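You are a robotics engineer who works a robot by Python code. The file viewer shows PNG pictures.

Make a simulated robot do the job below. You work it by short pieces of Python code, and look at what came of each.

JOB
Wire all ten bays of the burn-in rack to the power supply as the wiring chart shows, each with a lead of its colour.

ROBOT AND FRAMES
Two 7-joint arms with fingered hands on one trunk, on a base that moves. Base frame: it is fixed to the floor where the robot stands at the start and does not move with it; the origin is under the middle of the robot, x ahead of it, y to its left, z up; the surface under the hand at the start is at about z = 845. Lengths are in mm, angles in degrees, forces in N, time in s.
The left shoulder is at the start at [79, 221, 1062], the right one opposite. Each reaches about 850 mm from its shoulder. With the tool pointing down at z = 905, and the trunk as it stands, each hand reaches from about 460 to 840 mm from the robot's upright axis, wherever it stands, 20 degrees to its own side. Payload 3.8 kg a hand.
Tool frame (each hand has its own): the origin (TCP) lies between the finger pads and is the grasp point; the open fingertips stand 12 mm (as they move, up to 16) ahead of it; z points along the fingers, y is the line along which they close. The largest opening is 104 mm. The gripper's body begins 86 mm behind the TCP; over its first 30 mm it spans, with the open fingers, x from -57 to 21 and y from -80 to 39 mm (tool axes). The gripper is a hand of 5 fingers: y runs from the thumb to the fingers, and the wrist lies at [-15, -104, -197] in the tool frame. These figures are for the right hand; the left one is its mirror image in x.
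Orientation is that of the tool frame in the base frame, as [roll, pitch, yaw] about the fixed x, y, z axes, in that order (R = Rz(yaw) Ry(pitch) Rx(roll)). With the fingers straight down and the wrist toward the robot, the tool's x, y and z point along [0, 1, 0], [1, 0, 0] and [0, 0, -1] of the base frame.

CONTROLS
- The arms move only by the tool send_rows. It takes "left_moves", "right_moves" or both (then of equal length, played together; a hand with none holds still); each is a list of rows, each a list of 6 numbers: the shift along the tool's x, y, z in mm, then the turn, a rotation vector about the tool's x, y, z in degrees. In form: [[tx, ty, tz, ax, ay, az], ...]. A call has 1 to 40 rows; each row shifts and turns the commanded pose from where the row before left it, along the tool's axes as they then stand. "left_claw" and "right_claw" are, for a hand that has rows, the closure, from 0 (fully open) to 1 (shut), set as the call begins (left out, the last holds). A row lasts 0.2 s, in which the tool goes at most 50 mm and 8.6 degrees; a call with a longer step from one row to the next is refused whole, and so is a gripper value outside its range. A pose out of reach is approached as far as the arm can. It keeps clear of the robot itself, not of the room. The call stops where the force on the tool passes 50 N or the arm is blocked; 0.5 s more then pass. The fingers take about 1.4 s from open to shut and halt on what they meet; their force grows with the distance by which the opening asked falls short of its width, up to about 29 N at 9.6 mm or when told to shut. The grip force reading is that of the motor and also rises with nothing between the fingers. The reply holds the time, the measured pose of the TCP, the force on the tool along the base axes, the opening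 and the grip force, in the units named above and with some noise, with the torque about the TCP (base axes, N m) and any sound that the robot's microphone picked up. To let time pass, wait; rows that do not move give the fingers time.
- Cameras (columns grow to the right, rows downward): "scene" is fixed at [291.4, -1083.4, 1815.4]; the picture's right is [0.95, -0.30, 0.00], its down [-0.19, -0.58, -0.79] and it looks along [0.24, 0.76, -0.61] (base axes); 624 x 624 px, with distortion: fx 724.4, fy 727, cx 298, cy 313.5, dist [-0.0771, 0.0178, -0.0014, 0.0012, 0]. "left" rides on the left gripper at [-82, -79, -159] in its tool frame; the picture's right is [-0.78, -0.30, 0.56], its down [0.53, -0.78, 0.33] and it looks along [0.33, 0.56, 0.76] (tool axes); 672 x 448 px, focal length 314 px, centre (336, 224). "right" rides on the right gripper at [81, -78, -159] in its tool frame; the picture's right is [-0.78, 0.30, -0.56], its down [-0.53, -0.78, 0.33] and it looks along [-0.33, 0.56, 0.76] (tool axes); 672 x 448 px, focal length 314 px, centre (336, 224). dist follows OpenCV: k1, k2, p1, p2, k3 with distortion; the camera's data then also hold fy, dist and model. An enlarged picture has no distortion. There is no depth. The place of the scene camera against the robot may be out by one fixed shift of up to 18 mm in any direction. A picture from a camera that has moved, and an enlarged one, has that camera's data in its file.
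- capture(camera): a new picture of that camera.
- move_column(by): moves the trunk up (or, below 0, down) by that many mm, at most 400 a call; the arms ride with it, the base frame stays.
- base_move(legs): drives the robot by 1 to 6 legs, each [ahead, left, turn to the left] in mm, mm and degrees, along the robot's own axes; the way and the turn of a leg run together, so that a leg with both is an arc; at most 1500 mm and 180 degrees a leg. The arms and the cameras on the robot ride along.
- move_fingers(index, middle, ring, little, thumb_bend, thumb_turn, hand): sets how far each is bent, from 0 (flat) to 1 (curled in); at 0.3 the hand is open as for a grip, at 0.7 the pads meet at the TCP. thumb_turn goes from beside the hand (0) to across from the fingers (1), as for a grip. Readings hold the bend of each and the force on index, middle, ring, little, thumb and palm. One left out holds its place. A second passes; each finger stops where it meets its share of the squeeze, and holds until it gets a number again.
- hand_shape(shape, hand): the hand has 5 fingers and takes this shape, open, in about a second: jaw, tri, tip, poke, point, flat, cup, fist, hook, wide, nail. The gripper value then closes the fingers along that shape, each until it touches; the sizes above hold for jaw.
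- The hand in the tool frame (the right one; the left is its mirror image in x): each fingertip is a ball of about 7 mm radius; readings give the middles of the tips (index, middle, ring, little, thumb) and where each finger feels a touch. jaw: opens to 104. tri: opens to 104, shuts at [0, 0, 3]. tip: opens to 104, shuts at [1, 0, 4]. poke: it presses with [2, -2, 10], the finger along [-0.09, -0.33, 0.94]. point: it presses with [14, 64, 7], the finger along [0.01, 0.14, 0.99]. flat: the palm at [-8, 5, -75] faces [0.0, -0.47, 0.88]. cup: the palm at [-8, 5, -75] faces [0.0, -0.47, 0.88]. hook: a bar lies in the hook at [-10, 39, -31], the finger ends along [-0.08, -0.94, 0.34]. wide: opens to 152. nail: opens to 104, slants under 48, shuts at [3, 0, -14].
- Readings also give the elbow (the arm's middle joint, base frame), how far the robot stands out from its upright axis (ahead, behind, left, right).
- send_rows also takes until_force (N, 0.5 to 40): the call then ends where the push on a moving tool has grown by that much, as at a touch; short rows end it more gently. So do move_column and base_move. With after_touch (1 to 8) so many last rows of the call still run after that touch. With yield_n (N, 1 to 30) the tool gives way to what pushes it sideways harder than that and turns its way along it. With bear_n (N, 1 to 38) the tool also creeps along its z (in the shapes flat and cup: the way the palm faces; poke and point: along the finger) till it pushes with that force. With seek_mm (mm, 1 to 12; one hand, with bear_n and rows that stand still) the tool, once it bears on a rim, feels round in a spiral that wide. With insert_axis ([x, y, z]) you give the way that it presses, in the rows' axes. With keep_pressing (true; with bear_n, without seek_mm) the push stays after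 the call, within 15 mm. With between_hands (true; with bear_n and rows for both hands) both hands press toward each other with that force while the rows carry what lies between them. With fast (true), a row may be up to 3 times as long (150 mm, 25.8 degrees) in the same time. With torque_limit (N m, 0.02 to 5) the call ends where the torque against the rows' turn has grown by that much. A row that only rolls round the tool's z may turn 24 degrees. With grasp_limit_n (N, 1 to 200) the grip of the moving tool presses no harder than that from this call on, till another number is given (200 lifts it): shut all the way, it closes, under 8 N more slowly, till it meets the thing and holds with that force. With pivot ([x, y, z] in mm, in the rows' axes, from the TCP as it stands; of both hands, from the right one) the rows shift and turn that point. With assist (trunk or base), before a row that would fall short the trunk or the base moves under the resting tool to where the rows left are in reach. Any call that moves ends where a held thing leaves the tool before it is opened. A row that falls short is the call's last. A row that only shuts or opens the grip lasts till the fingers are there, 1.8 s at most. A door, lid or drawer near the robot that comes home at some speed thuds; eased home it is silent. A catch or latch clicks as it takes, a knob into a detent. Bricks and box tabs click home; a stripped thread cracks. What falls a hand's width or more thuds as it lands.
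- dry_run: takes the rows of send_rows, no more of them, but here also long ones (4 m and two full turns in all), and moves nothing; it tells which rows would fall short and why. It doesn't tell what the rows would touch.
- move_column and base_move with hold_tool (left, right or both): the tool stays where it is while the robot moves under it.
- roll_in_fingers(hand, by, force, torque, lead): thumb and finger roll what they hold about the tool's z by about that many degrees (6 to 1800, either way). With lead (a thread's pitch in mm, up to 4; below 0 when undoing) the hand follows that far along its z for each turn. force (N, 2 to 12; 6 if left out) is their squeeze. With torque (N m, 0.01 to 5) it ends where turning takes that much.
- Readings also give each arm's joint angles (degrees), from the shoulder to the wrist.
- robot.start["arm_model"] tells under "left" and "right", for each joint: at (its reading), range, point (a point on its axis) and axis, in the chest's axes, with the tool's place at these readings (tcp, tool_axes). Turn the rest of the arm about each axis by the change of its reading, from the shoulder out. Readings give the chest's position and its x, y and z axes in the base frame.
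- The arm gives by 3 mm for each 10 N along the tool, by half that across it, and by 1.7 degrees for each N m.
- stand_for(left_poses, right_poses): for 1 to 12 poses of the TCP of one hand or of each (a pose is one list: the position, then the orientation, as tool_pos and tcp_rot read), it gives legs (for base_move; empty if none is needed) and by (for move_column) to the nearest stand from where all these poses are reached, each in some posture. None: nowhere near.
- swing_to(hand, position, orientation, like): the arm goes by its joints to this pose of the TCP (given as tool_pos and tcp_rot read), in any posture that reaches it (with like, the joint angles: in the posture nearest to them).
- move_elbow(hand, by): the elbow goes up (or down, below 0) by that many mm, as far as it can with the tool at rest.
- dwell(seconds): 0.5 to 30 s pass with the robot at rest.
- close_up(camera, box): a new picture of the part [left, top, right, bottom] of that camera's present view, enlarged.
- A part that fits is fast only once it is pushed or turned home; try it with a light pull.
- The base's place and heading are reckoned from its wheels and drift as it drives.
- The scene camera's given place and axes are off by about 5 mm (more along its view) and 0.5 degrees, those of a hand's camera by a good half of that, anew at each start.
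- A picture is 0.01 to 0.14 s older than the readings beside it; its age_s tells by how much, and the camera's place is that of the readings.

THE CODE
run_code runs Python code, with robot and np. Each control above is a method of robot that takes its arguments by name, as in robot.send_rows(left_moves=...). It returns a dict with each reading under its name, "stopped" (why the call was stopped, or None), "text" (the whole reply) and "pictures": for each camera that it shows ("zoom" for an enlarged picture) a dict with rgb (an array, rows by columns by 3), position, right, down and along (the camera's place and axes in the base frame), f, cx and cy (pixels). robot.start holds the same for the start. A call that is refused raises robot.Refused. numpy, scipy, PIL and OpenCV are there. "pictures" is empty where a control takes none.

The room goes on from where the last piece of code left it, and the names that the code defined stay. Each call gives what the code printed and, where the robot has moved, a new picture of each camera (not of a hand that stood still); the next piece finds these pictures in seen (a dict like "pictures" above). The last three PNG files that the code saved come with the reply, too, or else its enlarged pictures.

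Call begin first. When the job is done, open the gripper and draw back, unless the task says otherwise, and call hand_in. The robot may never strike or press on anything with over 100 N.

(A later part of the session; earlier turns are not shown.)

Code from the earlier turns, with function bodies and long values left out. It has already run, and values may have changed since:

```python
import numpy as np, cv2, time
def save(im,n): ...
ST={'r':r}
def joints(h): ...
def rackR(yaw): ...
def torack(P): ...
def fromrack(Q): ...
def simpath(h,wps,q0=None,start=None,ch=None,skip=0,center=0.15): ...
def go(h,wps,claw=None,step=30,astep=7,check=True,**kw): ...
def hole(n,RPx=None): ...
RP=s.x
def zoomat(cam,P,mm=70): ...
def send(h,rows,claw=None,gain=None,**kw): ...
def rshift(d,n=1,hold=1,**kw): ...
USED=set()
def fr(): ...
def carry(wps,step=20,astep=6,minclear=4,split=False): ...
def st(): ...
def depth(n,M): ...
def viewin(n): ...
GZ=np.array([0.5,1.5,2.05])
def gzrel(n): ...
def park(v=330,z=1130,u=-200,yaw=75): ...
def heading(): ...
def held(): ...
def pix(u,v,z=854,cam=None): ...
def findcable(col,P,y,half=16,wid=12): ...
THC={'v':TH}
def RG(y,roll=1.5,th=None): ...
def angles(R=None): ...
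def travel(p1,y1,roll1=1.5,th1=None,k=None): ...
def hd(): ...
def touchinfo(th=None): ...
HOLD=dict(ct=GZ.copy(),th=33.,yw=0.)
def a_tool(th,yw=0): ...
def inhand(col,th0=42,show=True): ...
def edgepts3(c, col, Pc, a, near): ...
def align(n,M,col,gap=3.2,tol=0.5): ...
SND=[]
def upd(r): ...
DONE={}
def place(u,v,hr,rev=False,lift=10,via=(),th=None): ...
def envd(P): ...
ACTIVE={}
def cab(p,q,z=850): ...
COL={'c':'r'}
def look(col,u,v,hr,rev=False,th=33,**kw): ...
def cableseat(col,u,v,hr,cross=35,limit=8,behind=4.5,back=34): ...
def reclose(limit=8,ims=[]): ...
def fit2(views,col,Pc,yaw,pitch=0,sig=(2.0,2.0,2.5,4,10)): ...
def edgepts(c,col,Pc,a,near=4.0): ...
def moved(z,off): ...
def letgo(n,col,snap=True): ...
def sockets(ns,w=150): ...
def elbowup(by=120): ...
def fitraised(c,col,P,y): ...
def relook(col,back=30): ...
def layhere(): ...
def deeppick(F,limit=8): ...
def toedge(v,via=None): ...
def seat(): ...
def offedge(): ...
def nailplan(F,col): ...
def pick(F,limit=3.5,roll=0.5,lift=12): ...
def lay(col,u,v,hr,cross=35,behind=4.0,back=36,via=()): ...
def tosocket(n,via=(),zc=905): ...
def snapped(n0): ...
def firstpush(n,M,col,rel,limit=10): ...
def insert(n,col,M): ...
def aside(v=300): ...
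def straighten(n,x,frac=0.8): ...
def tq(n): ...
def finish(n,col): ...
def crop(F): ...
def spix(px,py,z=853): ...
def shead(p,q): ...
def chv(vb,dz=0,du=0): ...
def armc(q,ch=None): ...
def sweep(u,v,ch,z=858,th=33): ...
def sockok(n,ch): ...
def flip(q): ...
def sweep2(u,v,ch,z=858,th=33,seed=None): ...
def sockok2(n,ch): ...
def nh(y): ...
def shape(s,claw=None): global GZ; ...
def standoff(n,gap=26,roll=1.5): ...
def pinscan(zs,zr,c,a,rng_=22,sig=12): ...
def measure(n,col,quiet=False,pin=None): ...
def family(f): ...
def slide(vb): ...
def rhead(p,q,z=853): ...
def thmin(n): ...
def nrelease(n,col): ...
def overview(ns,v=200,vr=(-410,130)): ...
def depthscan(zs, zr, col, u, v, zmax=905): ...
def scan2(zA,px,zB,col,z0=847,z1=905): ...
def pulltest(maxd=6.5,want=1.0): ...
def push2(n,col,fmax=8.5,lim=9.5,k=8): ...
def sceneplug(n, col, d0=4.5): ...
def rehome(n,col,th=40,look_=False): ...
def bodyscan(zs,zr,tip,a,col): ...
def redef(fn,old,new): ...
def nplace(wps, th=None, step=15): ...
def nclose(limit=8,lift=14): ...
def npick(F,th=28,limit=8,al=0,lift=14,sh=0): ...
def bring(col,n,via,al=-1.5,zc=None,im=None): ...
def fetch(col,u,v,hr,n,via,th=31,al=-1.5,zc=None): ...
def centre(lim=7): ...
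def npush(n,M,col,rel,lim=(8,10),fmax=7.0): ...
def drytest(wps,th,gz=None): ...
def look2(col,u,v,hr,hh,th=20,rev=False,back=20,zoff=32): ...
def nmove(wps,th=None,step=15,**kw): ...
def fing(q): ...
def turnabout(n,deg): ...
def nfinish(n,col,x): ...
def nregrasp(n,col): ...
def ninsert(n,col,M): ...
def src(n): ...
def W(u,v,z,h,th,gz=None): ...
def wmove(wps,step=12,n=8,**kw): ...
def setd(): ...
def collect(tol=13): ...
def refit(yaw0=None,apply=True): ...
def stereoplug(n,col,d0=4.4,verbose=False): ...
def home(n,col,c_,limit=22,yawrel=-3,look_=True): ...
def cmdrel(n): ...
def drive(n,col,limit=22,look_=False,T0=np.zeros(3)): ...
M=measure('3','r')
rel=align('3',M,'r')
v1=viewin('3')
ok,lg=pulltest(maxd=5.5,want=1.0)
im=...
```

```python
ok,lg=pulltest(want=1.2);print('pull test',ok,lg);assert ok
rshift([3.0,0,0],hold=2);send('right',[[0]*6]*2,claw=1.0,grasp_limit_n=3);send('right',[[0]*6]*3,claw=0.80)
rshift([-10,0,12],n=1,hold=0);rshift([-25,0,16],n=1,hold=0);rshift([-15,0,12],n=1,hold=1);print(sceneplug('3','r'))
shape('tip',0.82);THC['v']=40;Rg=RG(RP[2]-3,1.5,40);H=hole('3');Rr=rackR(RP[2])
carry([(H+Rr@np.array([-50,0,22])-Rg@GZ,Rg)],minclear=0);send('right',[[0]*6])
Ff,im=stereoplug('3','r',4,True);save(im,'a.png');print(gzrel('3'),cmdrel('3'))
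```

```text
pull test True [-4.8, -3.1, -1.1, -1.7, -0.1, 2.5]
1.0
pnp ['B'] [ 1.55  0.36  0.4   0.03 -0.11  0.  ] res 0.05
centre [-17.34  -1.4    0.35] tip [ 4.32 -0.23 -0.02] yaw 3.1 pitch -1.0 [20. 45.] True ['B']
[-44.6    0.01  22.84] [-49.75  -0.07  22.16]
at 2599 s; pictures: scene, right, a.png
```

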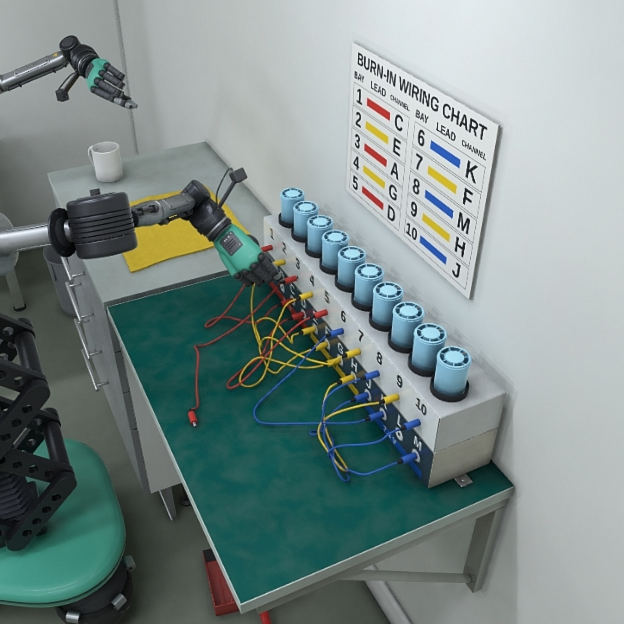

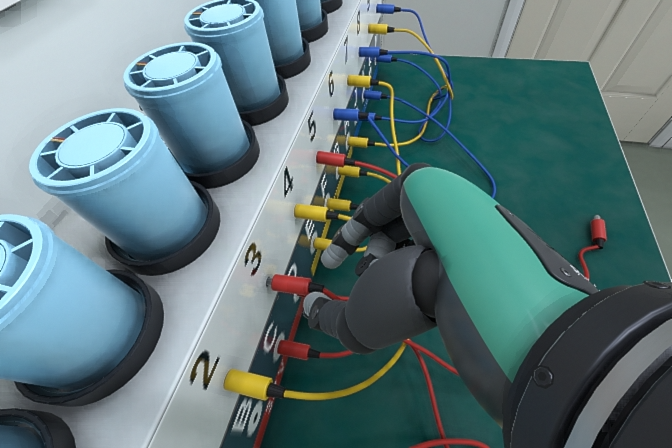

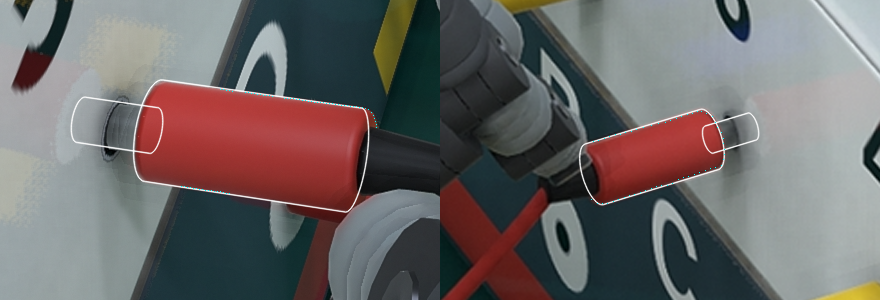

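```python
def final(n,col,tg,dv0=0,dz0=0,go_=True):
    c=cmdrel(n);rshift(np.array(tg)-c+[0,0,10],n=2,hold=0);rshift([0,0,-10],n=1,hold=2);print(gzrel(n),cmdrel(n))
    T0=tq(n);m=centre();print(m,gzrel(n),fr())
    if m is None: raise RuntimeError('nothing')
    rshift([1.5,float(np.clip(0.4*fr()[1],-0.8,0.8))+dv0,dz0],n=2,hold=2,grasp_limit_n=10);st()
    for i in range(3):
        Ff,im=stereoplug(n,col,4.5);save(im,'b.png');yw=Ff['yaw']-RP[2];pt=Ff['pitch'];e=torack(Ff['tip'])-torack(hole(n))
        if Ff['n'][1]<8 or np.hypot(e[1],e[2])>1.5: raise RuntimeError('fit doubtful')
        if abs(yw)<1.3 and abs(pt)<1.5:break
        rshift([0,float(np.clip(np.radians(yw)*22*0.7,-1.5,1.5)),float(np.clip(np.radians(pt)*22*0.8,-1.8,1.8))],hold=2)
    if touchinfo()[:2].mean()>1.3 or touchinfo()[:2].mean()<-1.0: print('recentre',centre())
    if go_:drive(n,col,look_=True,T0=T0*0.5);print(DONE[n])
    return T0
T0=final('3','r',[-26.8,-1.3,1.5],dv0=0.6,dz0=-0.2)
save(sockets(['1','2','3','4']),'a.png')
```

```text
[-21.42  -0.32   1.01] [-26.52  -1.14   1.25]
   touch [-0.1  0.7 21.7]
0.3166666666666667 [-21.61  -0.38   1.06] [-0.01 -0.78 -0.68]
[-2.44 -0.47  0.16] [ 1.6 -0.2 20.9] [8.9, 0.1, 0.0, 0.1, 9.1, 0.0] 9.1 [1.4, 10.1, 3.8] [-0.3, -10.8, 3.4] None
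centre [-17.3   -0.86   0.13] tip [ 4.36  0.42 -0.13] yaw 3.4 pitch -0.7 [ 6.9 17.6] True ['B']
centre [-17.41  -0.62   0.28] tip [4.27 0.33 0.17] yaw 2.5 pitch -0.3 [ 5.9 19.2] True ['B']
centre [-17.3    0.33   0.04] tip [ 4.39  0.66 -0.25] yaw 0.9 pitch -0.8 [ 6.2 19.2] True ['B']
SOUND ['heard: snap']
regrip [ 1.7  2.2 20.1] snap True max -11.3
    ([-2.2, -0.6, 0.4], [-25.1, 0.7, 0.7])
    ([-4.5, -1.1, 0.5], [10.0, 45.0], 1.3, [0.8, 0.8, 20.2], [-23.6, 0.6, 0.8])
    ([-7.2, -0.5, 0.5], [20.0, -13.0], 2.5, [0.7, 1.8, 20.3], [-22.1, -0.1, 0.8])
    ([-8.3, -0.6, 0.2], [17.0, 20.0], 2.3, [1.0, 1.5, 19.6], [-21.0, -0.0, 1.1])
    ([-11.3, -0.9, 0.7], [15.0, 2.0], 2.3, [1.5, 1.1, 19.6], [-19.6, -0.0, 1.2])
    ([-9.4, 0.4, 1.2], [41.0, -4.0], 2.2, [1.5, 1.9, 20.9], [-18.1, -0.2, 1.4])
pull 3.1 then [9.16 0.5  2.99]
('r', True, np.float64(9.2))
at 2616 s; pictures: scene, right, b.png, a.png
```

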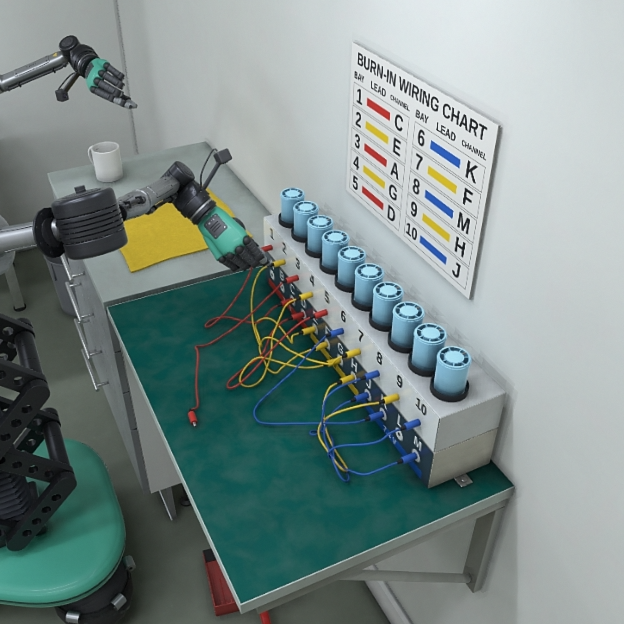

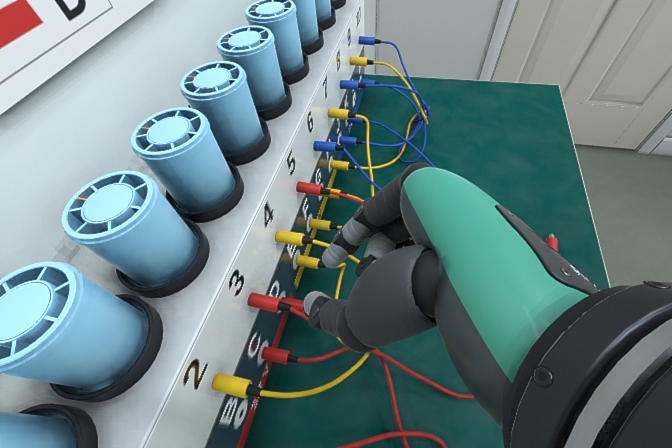

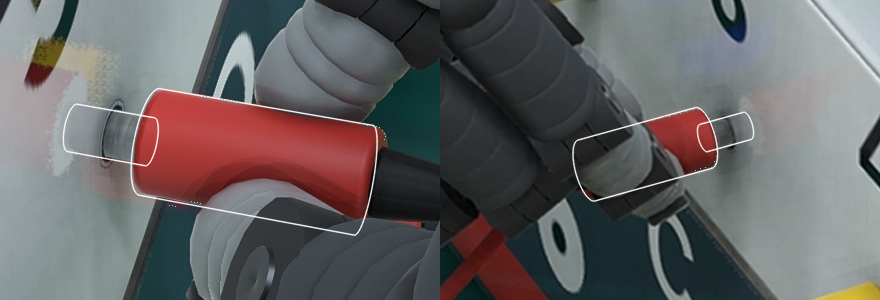

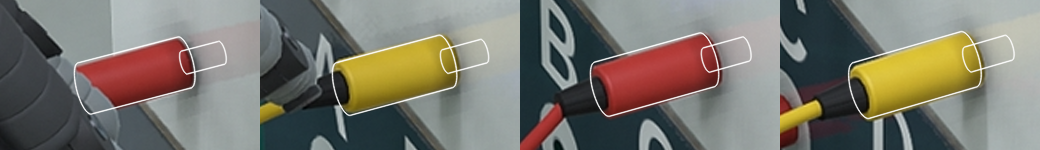

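```python
shape('nail',0.86);print(ST['r']['right_fingertips'])
wp=[(-160,180,1000,-2),(-230,290,990,-2),(-200,345,930,-2),(-110,345,905,-2)]
w=[W(*q,34) for q in wp];print(drytest(wp+[(-100,300,895,-2),(-15,298,888,-2)],34)[0],simpath('right',w,skip=0))
carry(w,step=30);send('right',[[0]*6]);print(fr(),joints('right'))
save(zoomat('scene',fromrack([-70,290,920]),200)['rgb'],'a.png')
```

```text
[[2.8, 14.8, -13.7], [-7.8, -4.1, -46.8], [-24.9, -6.9, -56.3], [-35.9, -8.1, -62.1], [3.8, -15.0, -14.7]]
True {'err': 0.0, 'clear': 31, 'marg': 15, 'armarm': 178, 'jump': 6, 'q': array([ 102.,    4., -122.,   80., -114.,   92.,    4.])}
[0.04 0.27 0.36] [ 100.9    4.7 -120.1   80.4 -116.2   93.9    2.8]
at 2624 s; pictures: scene, right, a.png
```

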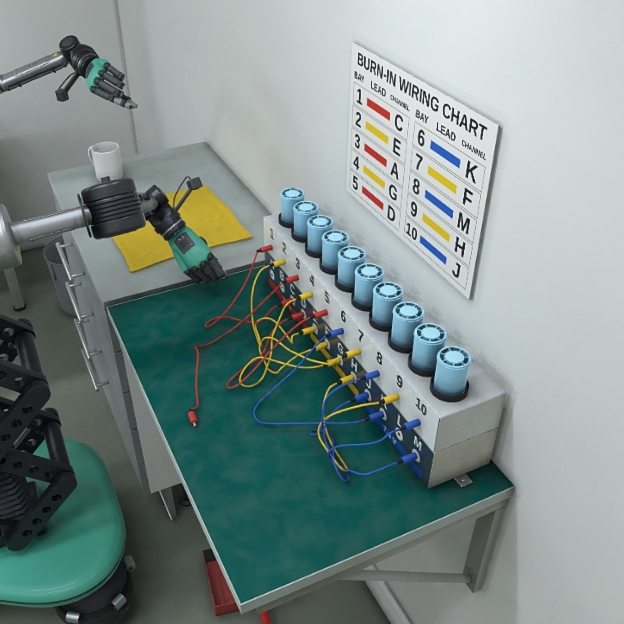

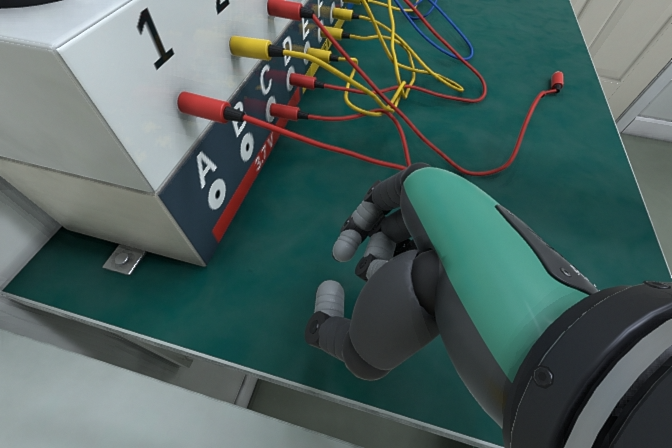

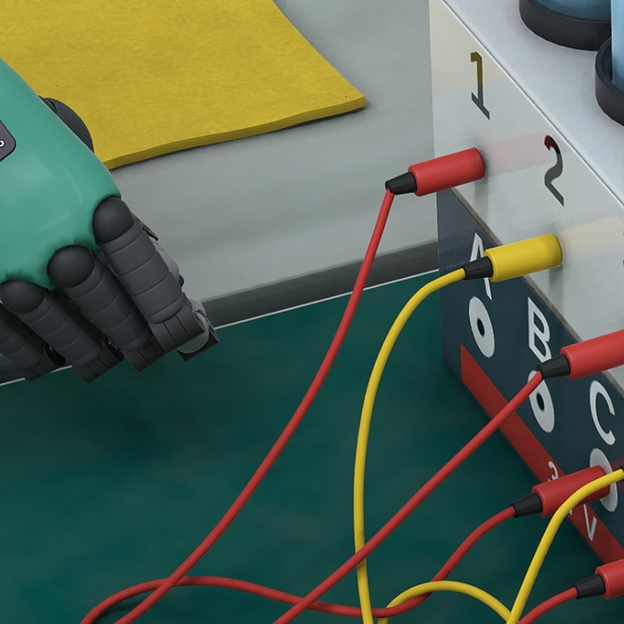

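```python
go('right',[W(-48,345,892,-2,34)],step=15,check=False);send('right',[[0]*6]*2);print(fr())
ims=[]
for v in (325,310,298):
    go('right',[W(-48,v,890,-2,34)],step=8,check=False,until_force=4);send('right',[[0]*6]*2);print(v,fr())
save(zoomat('scene',fromrack([-60,280,920]),170)['rgb'],'a.png');print(gzrel('A'),cmdrel('A'))
```

```text
[-0.43  0.05  0.07]
325 [-0.04  0.02 -0.01]
310 [-0.14 -0.19  0.24]
298 [-0.3  -0.14 -0.11]
[-44.26   0.2    0.87] [-47.87   0.13   1.85]
at 2630 s; pictures: scene, right, a.png
```

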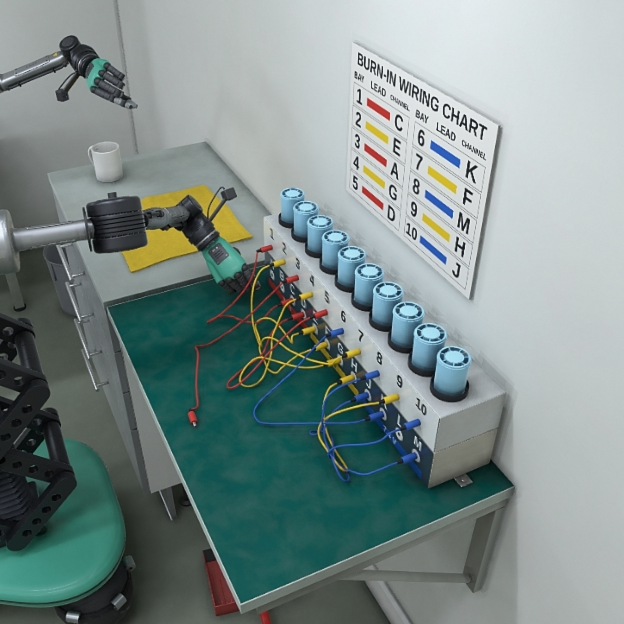

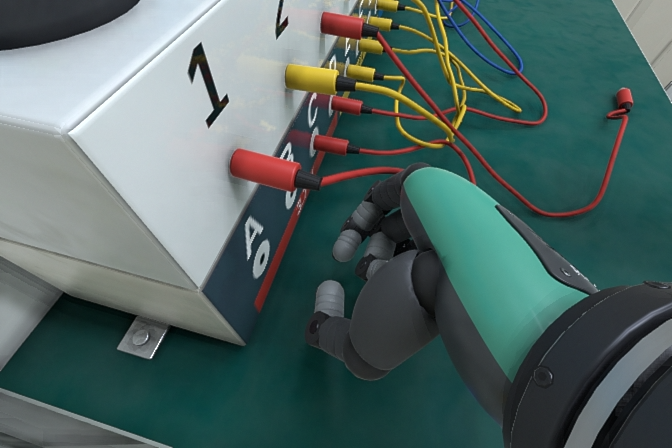

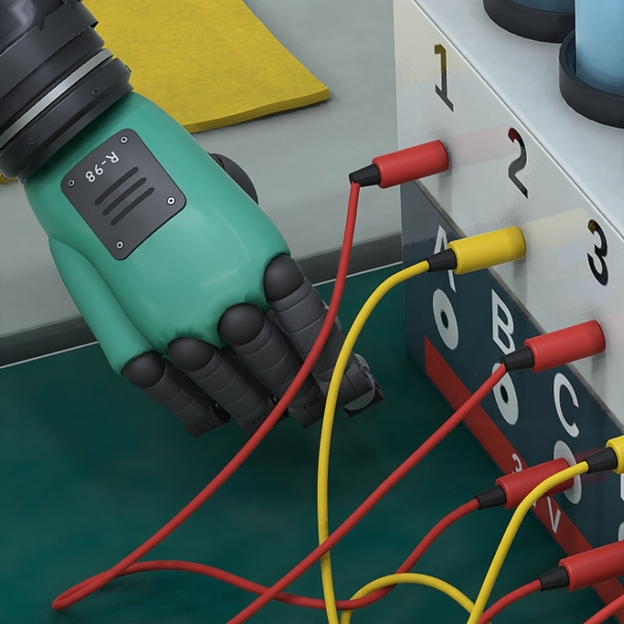

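```python
ims=[]
for u in (-36,-28,-22,-17):
    r=go('right',[W(u,298,889,-2,34)],step=4,check=False,until_force=3);send('right',[[0]*6]*2);print(u,fr(),gzrel('A'),ST['r']['right_finger forces'])
    if u in (-28,-17): ims.append(cv2.resize(zoomat('scene',fromrack([-35,290,930]),110)['rgb'],(450,450)))
    if fr()[0]<-1.5:break
save(np.hstack(ims),'a.png')
```

```text
-36 [ 0.15 -0.28 -0.15] [-31.16   0.8    0.87] [0.1, 0.0, 0.0, 0.1, 0.0, 0.1]
-28 [-0.13  0.01 -0.4 ] [-22.94  -0.25  -0.42] [0.0, 0.0, 0.0, 0.0, 0.1, 0.0]
-22 [ 0.25 -0.29 -0.51] [-17.32   0.81   1.06] [0.1, 0.1, 0.0, 0.0, 0.0, 0.0]
-17 [-0.15  0.03 -0.18] [-11.73   0.81   0.51] [0.0, 0.1, 0.0, 0.1, 0.0, 0.0]
at 2636 s; pictures: scene, right, a.png
```

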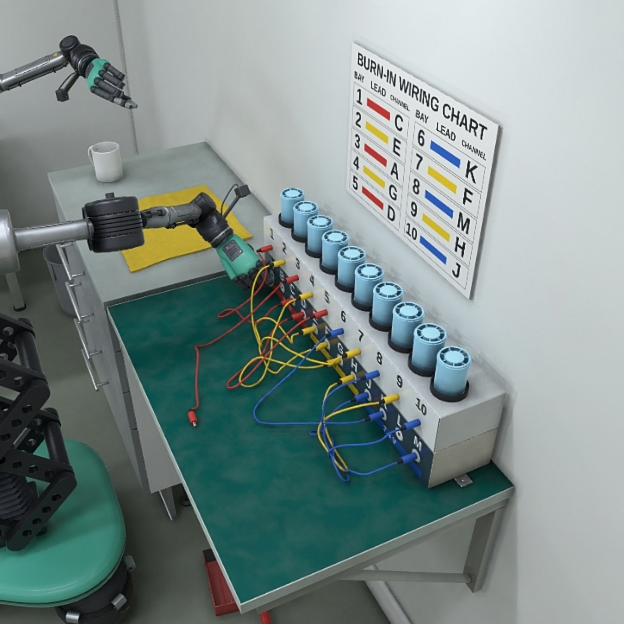

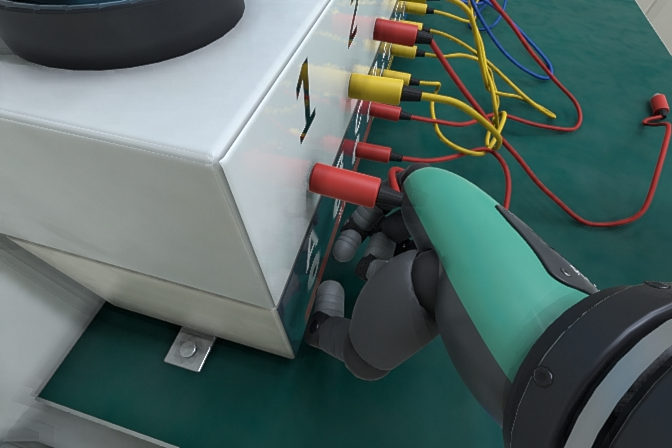

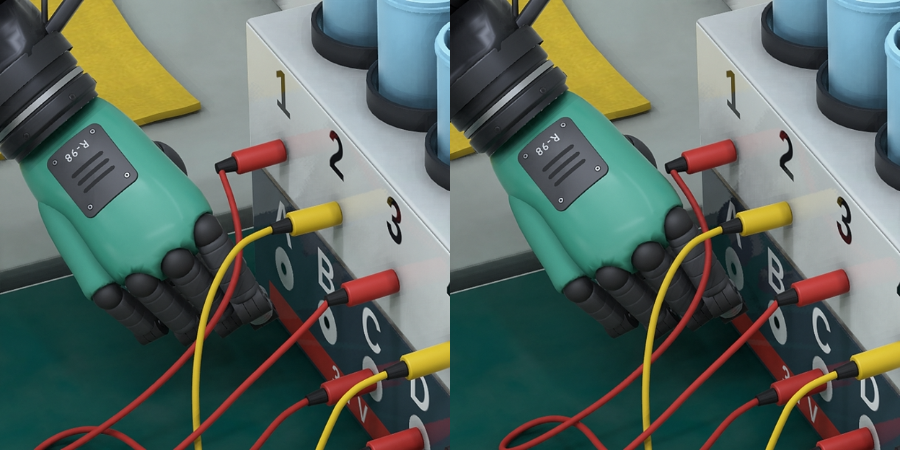

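```python
go('right',[W(-32,298,889,-2,34),W(-32,298,890,-2,29)],step=6,astep=3,check=False);send('right',[[0]*6]*2);ims=[]
for u in (-27,-24,-21,-19):
    r=go('right',[W(u,298,890,-2,29)],step=2,check=False);send('right',[[0]*6]*3);print(u,fr(),gzrel('A'),ST['r']['right_finger forces'])
    if u in (-24,-19): ims.append(cv2.resize(zoomat('scene',fromrack([-35,290,950]),60)['rgb'],(450,450)))
    if fr()[0]<-1.2:break
ims.append(cv2.resize(zoomat('right',fromrack([-35,293,964]),60)['rgb'],(675,450)))
save(np.hstack(ims),'a.png')
```

```text
-27 [-0.13  0.07  0.08] [-22.23   0.36   0.92] [0.0, 0.0, 0.1, 0.0, 0.0, 0.1]
-24 [ 0.06 -0.17 -0.04] [-19.78   0.61   1.67] [0.0, 0.0, 0.1, 0.1, 0.1, 0.0]
-21 [-0.17  0.07  0.31] [-16.32   0.51   1.24] [0.1, 0.0, 0.1, 0.0, 0.0, 0.0]
-19 [-0.2  -0.19 -0.12] [-14.13   0.8    1.96] [0.1, 0.1, 0.1, 0.1, 0.0, 0.0]
at 2644 s; pictures: scene, right, a.png
```

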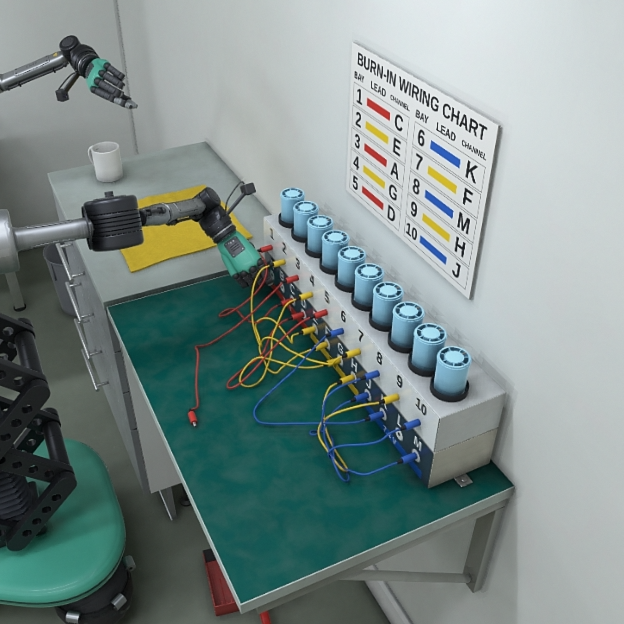

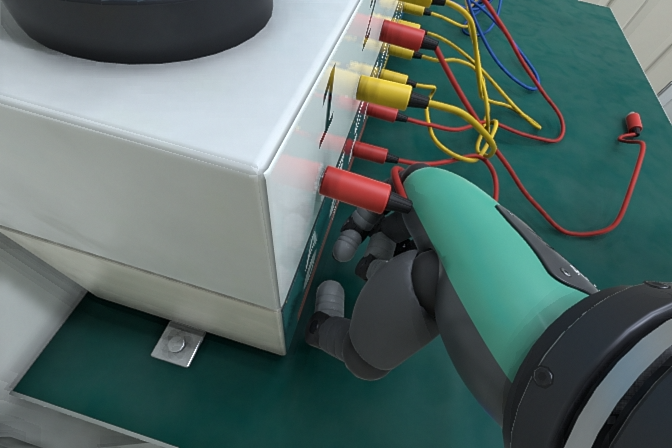

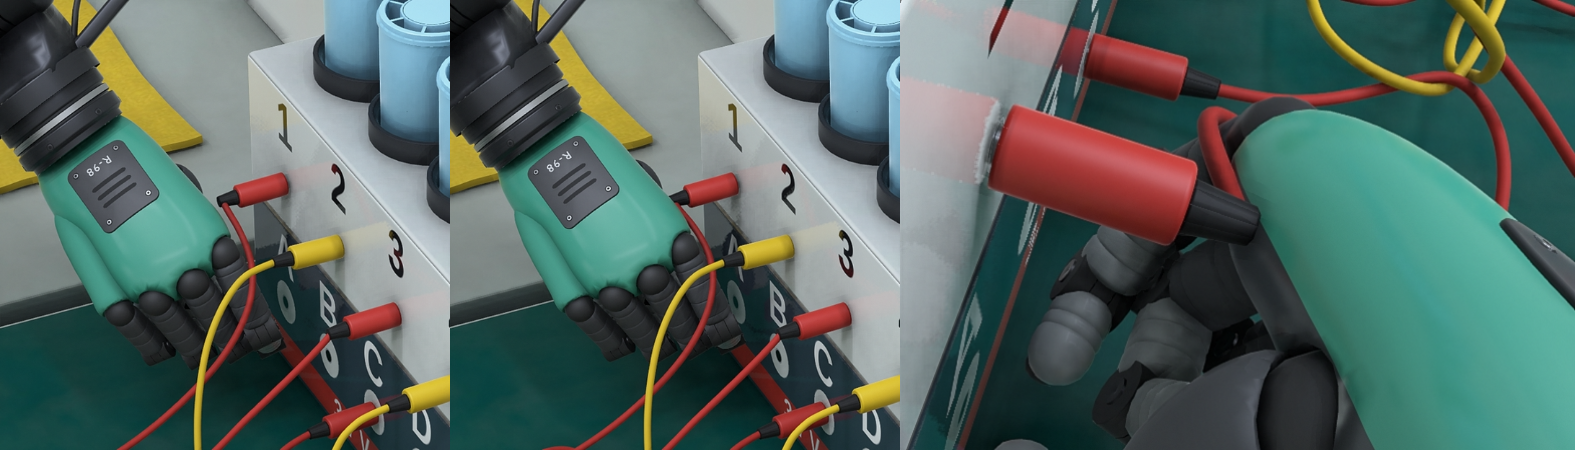

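```python
go('right',[W(-50,298,891,-2,33),W(-55,345,895,-2,34)],step=12,check=False);print(fr())
carry([W(-200,345,935,-2,34),W(-240,280,1000,-10,33),W(-270,60,990,-55,33)],step=35,astep=7)
shape('tip')
F=look('r',-300,-12,-98);save(crop(F),'a.png');print(joints('right'),drytest([(torack(F['p'])[0],torack(F['p'])[1],856,F['y']-RP[2])],31)[0])
save(zoomat('scene',fromrack([-290,30,860]),160)['rgb'],'b.png')
```

```text
[-0.08 -0.69 -0.3 ]
look [-303.85  -15.13  853.  ] hand heading -96.5 inl 0.88
nails: along 0 open 20 shift 0 clear 20 between 0 raised 0.0
[ 109.    45.8 -133.9   88.1  -73.3  103.6   52.9] True
at 2655 s; pictures: scene, right, a.png, b.png
```

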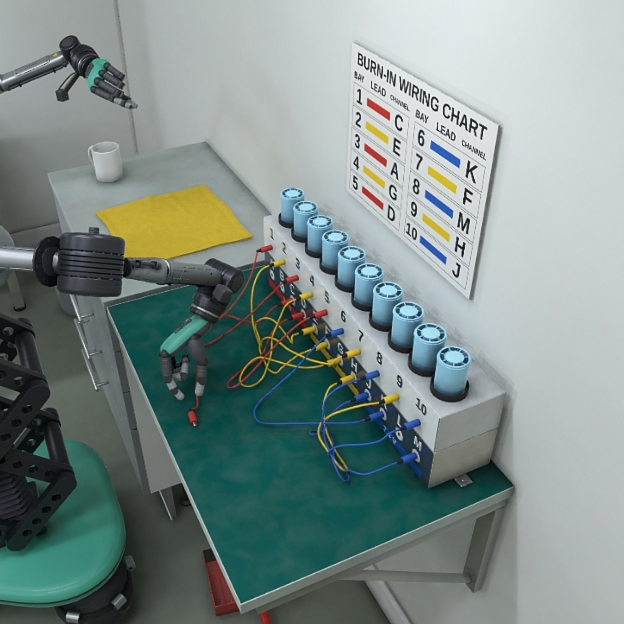

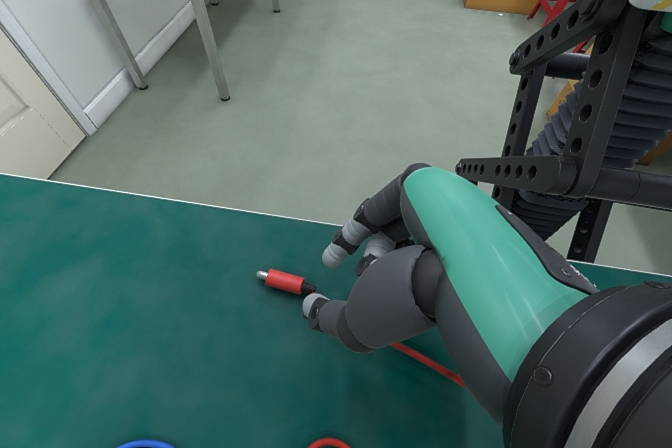

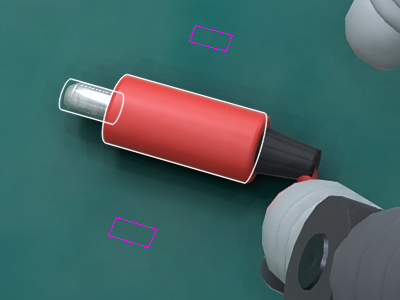

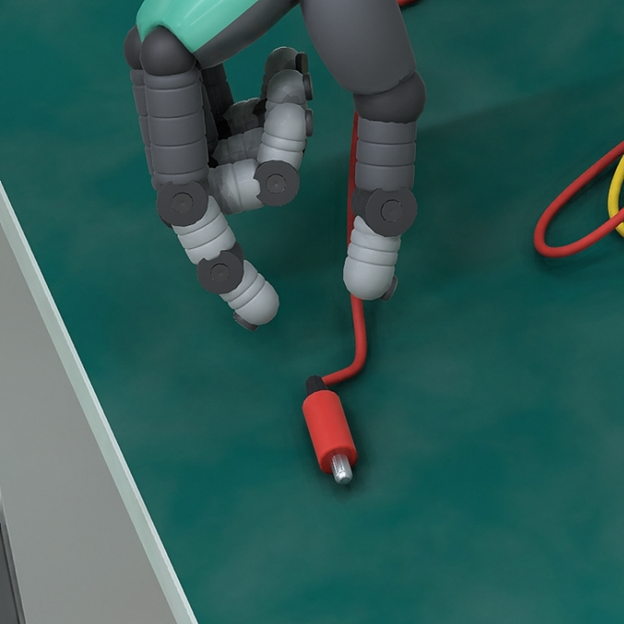

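```python
shape('nail');npick(F,th=31,limit=8,al=-1.5);print(touchinfo())
assert touchinfo()[:2].mean()<2.2
ok=nmove([(-298,-5,900,-88),(-285,90,930,-50),(-262,240,935,-15),(-215,335,930,-2)],th=31,step=15);print(touchinfo())
assert ok
ok=nmove([(-120,345,905,-2)],th=31,step=12);print(touchinfo())
save(zoomat('scene',fromrack([-130,250,890]),260)['rgb'],'a.png')
```

```text
down 853.8 [2.7, 0.2, 0.0, 0.0, 0.3, 0.0] [-0.25 -0.18  2.86] [[-2.8, 21.0, -8.2], None, None, None, [-2.2, -21.1, -6.9]]
[ 0.21 -0.18  0.16] [ 0.1  0.5 23. ] [2.8, 0.0, 0.0, 0.0, 2.6, 0.0] 6.8 [3.8, 10.3, -13.2] [2.8, -12.7, -14.6] None
[ 0.1  0.5 23. ]
912 [-0.   0.7  0.3] True | 920 [-0.1 -0.2  0.3] True | 917 [ 0.9 -0.   0.1] True | [ 2.1  0.5 21.5]
891 [-0.2 -0.2 -0.1] True | [ 1.6  0.7 21.3]
at 2676 s; pictures: scene, right, a.png
```

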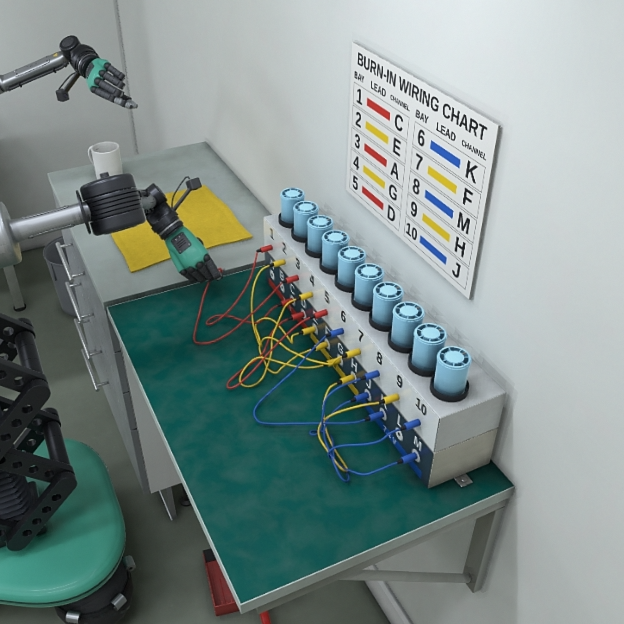

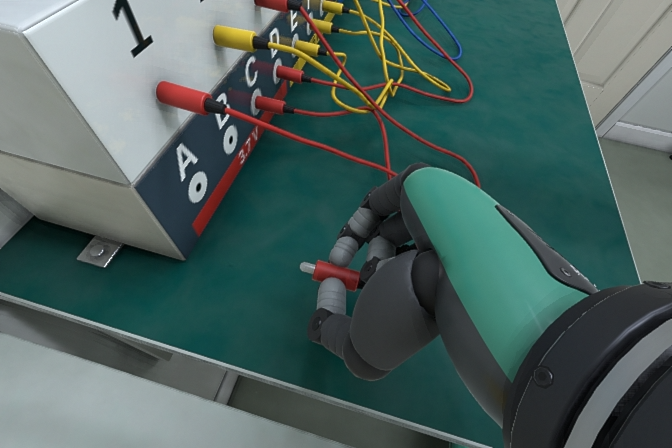

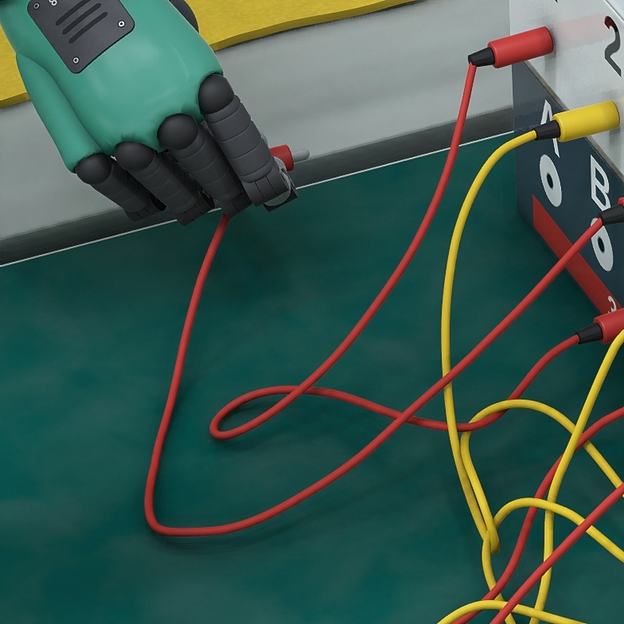

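```python
ACTIVE['n']='A';COL['c']='r';THC['v']=31;HOLD.update(ct=np.array([2.3,0.1,-12.3]),th=28,yw=2)
ok=nmove([(-60,345,893,-2),(-56,318,891,-2)],th=31,step=10);send('right',[[0]*6])
M1=measure('A','r');save(M1['im'],'a.png')
ok=nmove([(-52,298,890,-2)],th=31,step=8);send('right',[[0]*6])
M=measure('A','r');save(M['im'],'b.png');print(touchinfo())
```

```text
877 [ 1.1 -0.  -0.5] True | A tip rel [-30.96  18.51   0.24] yaw 0.2 pitch 0.5 n [29.4  5.2] pin (np.float64(0.99), np.float64(0.0), 0, True) pnp ['A', 'B'] scene True hold [  1.2    1.02 -12.54] 30.5 2.2
876 [-0.3  0.2  0.6] True | A tip rel [-26.85  -1.32  -0.47] yaw -1.1 pitch -2.9 n [26.8  7.5] pin (np.float64(0.98), np.float64(6.5), 0, True) pnp ['A'] scene True hold [  1.7    0.45 -13.62] 33.7 0.8
[ 2.2  0.6 21.3]
at 2680 s; pictures: scene, right, a.png, b.png
```

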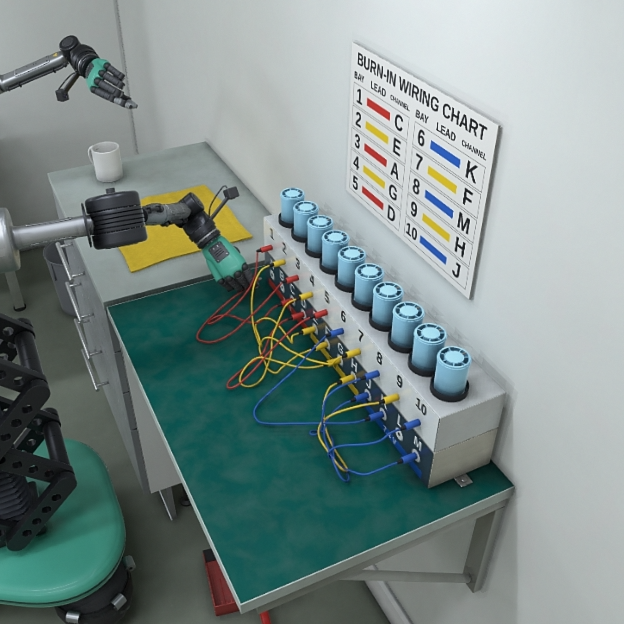

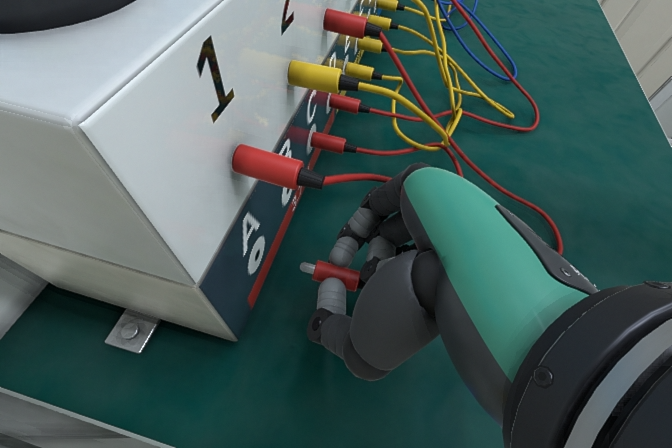

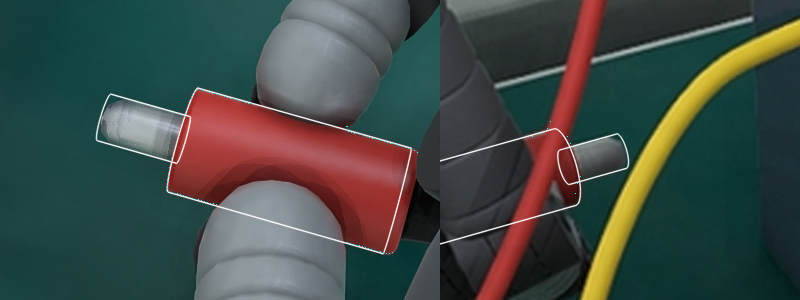

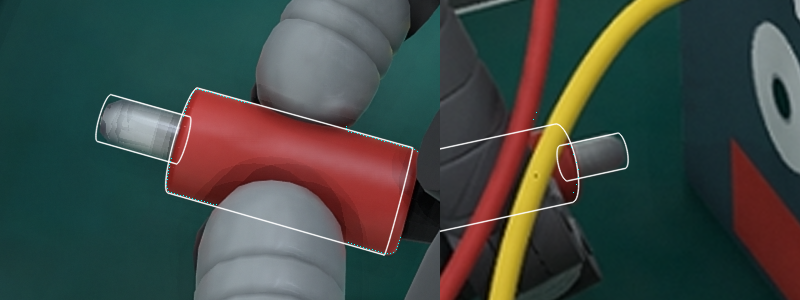

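```python
print(M['tip_c'],M1['tip_c'])
M['tip_c']=(M['tip_c']+M1['tip_c'])/2;M['a']=M1['a'];M['a_c']=M1['a_c'];M['ct']=M1['ct']
redef(npush,"(19 if bay else 27.5)","(19 if bay else 29)")
rel=align('A',M,'r');print(angles(),touchinfo(),fr());save(viewin('A'),'a.png')
```

```text
[-21.07  24.89 187.22] [-21.19  24.79 187.22]
align [[-6.2, -0.1, -0.1], [-3.9, 0.2, -0.1]]
(np.float64(4.901601289934263), np.float64(31.03870674237801), np.float64(0.4061797521419979)) [ 2.3  1.4 21.3] [-0.13  0.62  0.9 ]
at 2682 s; pictures: scene, right, a.png
```

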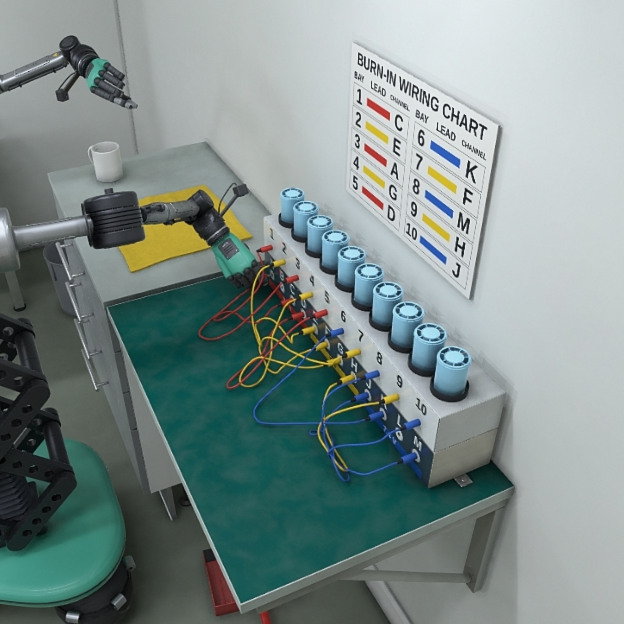

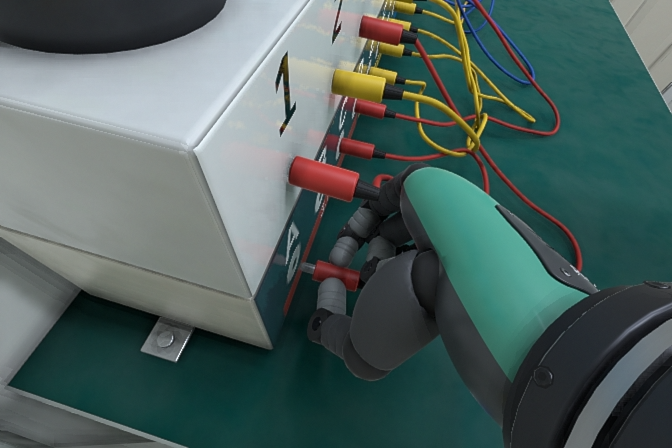

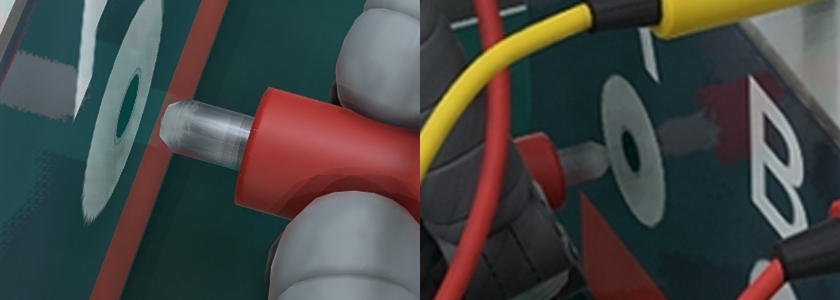

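```python
n0=len(SND);x,im,c_=npush('A',M,'r',rel,fmax=7.5);print(held())
v1=viewin('A');ok,lg=pulltest(maxd=5.5,want=1.0);print('pull test',ok,lg);save(np.hstack([im,v1]),'a.png')
```

```text
pitch 0.5 turned 2.0 lifted 3.4
   ([-2.0, 0.2, 0.1], [1.8, 1.1, 21.7], [-20.0, 0.4, 2.3])
   ([-2.5, -0.5, -0.4], [4.2, 2.8, 21.7], [-20.3, 0.6, 3.6])
   ([-3.8, 0.2, -0.1], [3.4, 3.3, 21.7], [-18.7, 0.6, 4.1])
   ([-4.3, -0.5, -0.1], [3.7, 3.0, 21.0], [-18.6, -0.0, 3.7])
   ([-5.4, 0.3, -0.2], [3.6, 3.8, 21.8], [-16.8, 0.1, 4.3])
   ([-7.5, 0.0, -1.3], [4.6, 3.0, 21.8], [-15.9, 0.4, 4.7])
   ([-7.7, 0.5, -0.1], [5.0, 4.1, 21.8], [-14.7, 0.5, 5.4])
depth [ 2.34  4.44 -3.21]
True
pull test True [-3.1, -3.3, -1.4, 0.9, 1.4]
at 2694 s; pictures: scene, right, a.png
```

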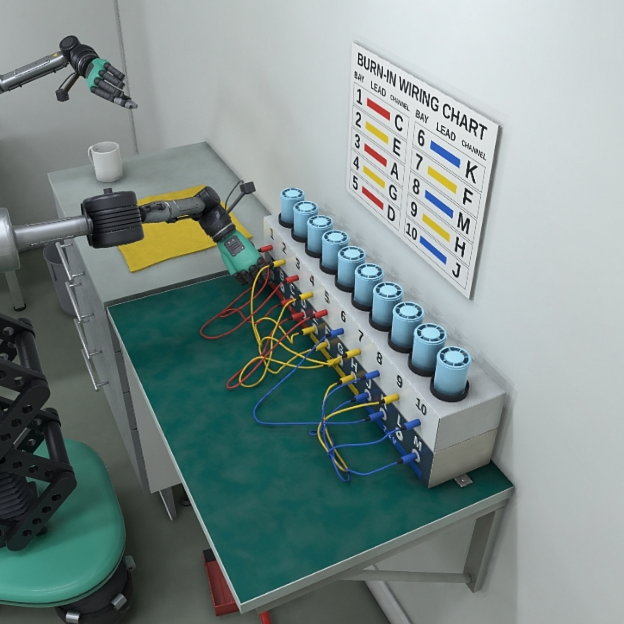

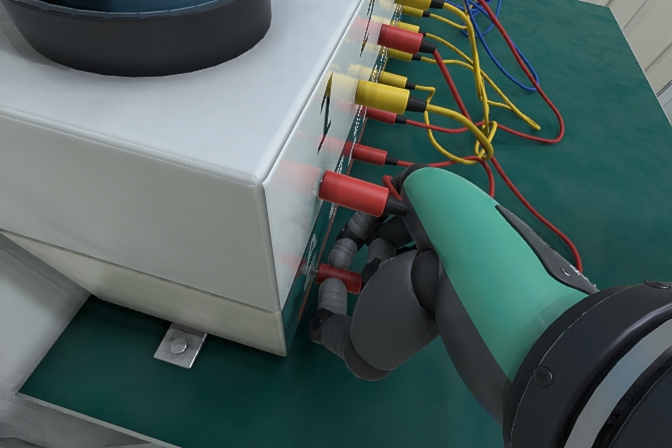

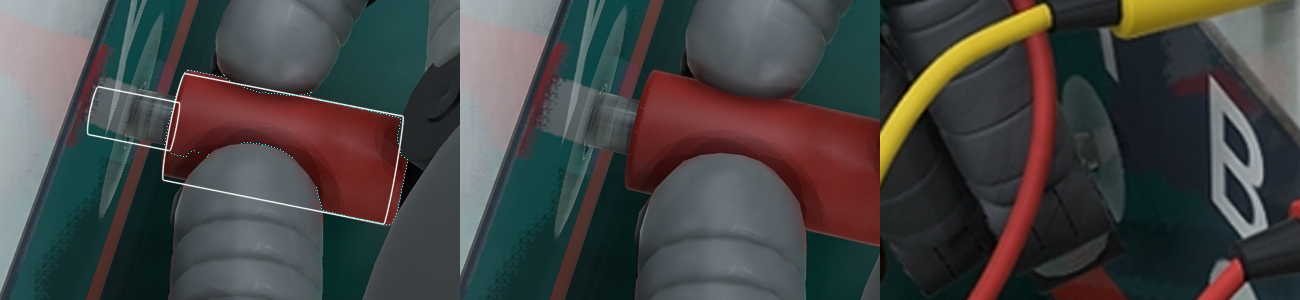

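```python
rshift([4.0,0.6,0],n=2,hold=2);print(fr(),touchinfo())
for i in range(3):
    if fr()[0]<-6.5 or touchinfo()[:2].mean()>5.6:break
    rshift([1.2,0.2,0],hold=2);print(fr(),touchinfo())
rshift([0.4*fr()[0],0,0],hold=2);print(fr())
USED.add('A');send('right',[[0]*6]*2,claw=1.0,grasp_limit_n=3);send('right',[[0]*6]*3,claw=0.80)
rshift([-10,0,10],n=2,hold=0);rshift([-22,0,10],n=2,hold=2)
Ff,im=stereoplug('A','r',4,True);save(im,'a.png');save(zoomat('scene',fromrack([-60,280,920]),170)['rgb'],'b.png')
```

```text
[-4.78 -0.04  0.6 ] [ 5.   4.5 21. ]
[-7.49 -1.49  0.44] [ 5.1  4.  21. ]
[-1.17 -1.08 -0.15]
centre [-18.72  -0.69   1.65] tip [ 2.96 -1.05  0.82] yaw -0.9 pitch -2.2 [49.1 23. ] True None
at 2701 s; pictures: scene, right, a.png, b.png
```

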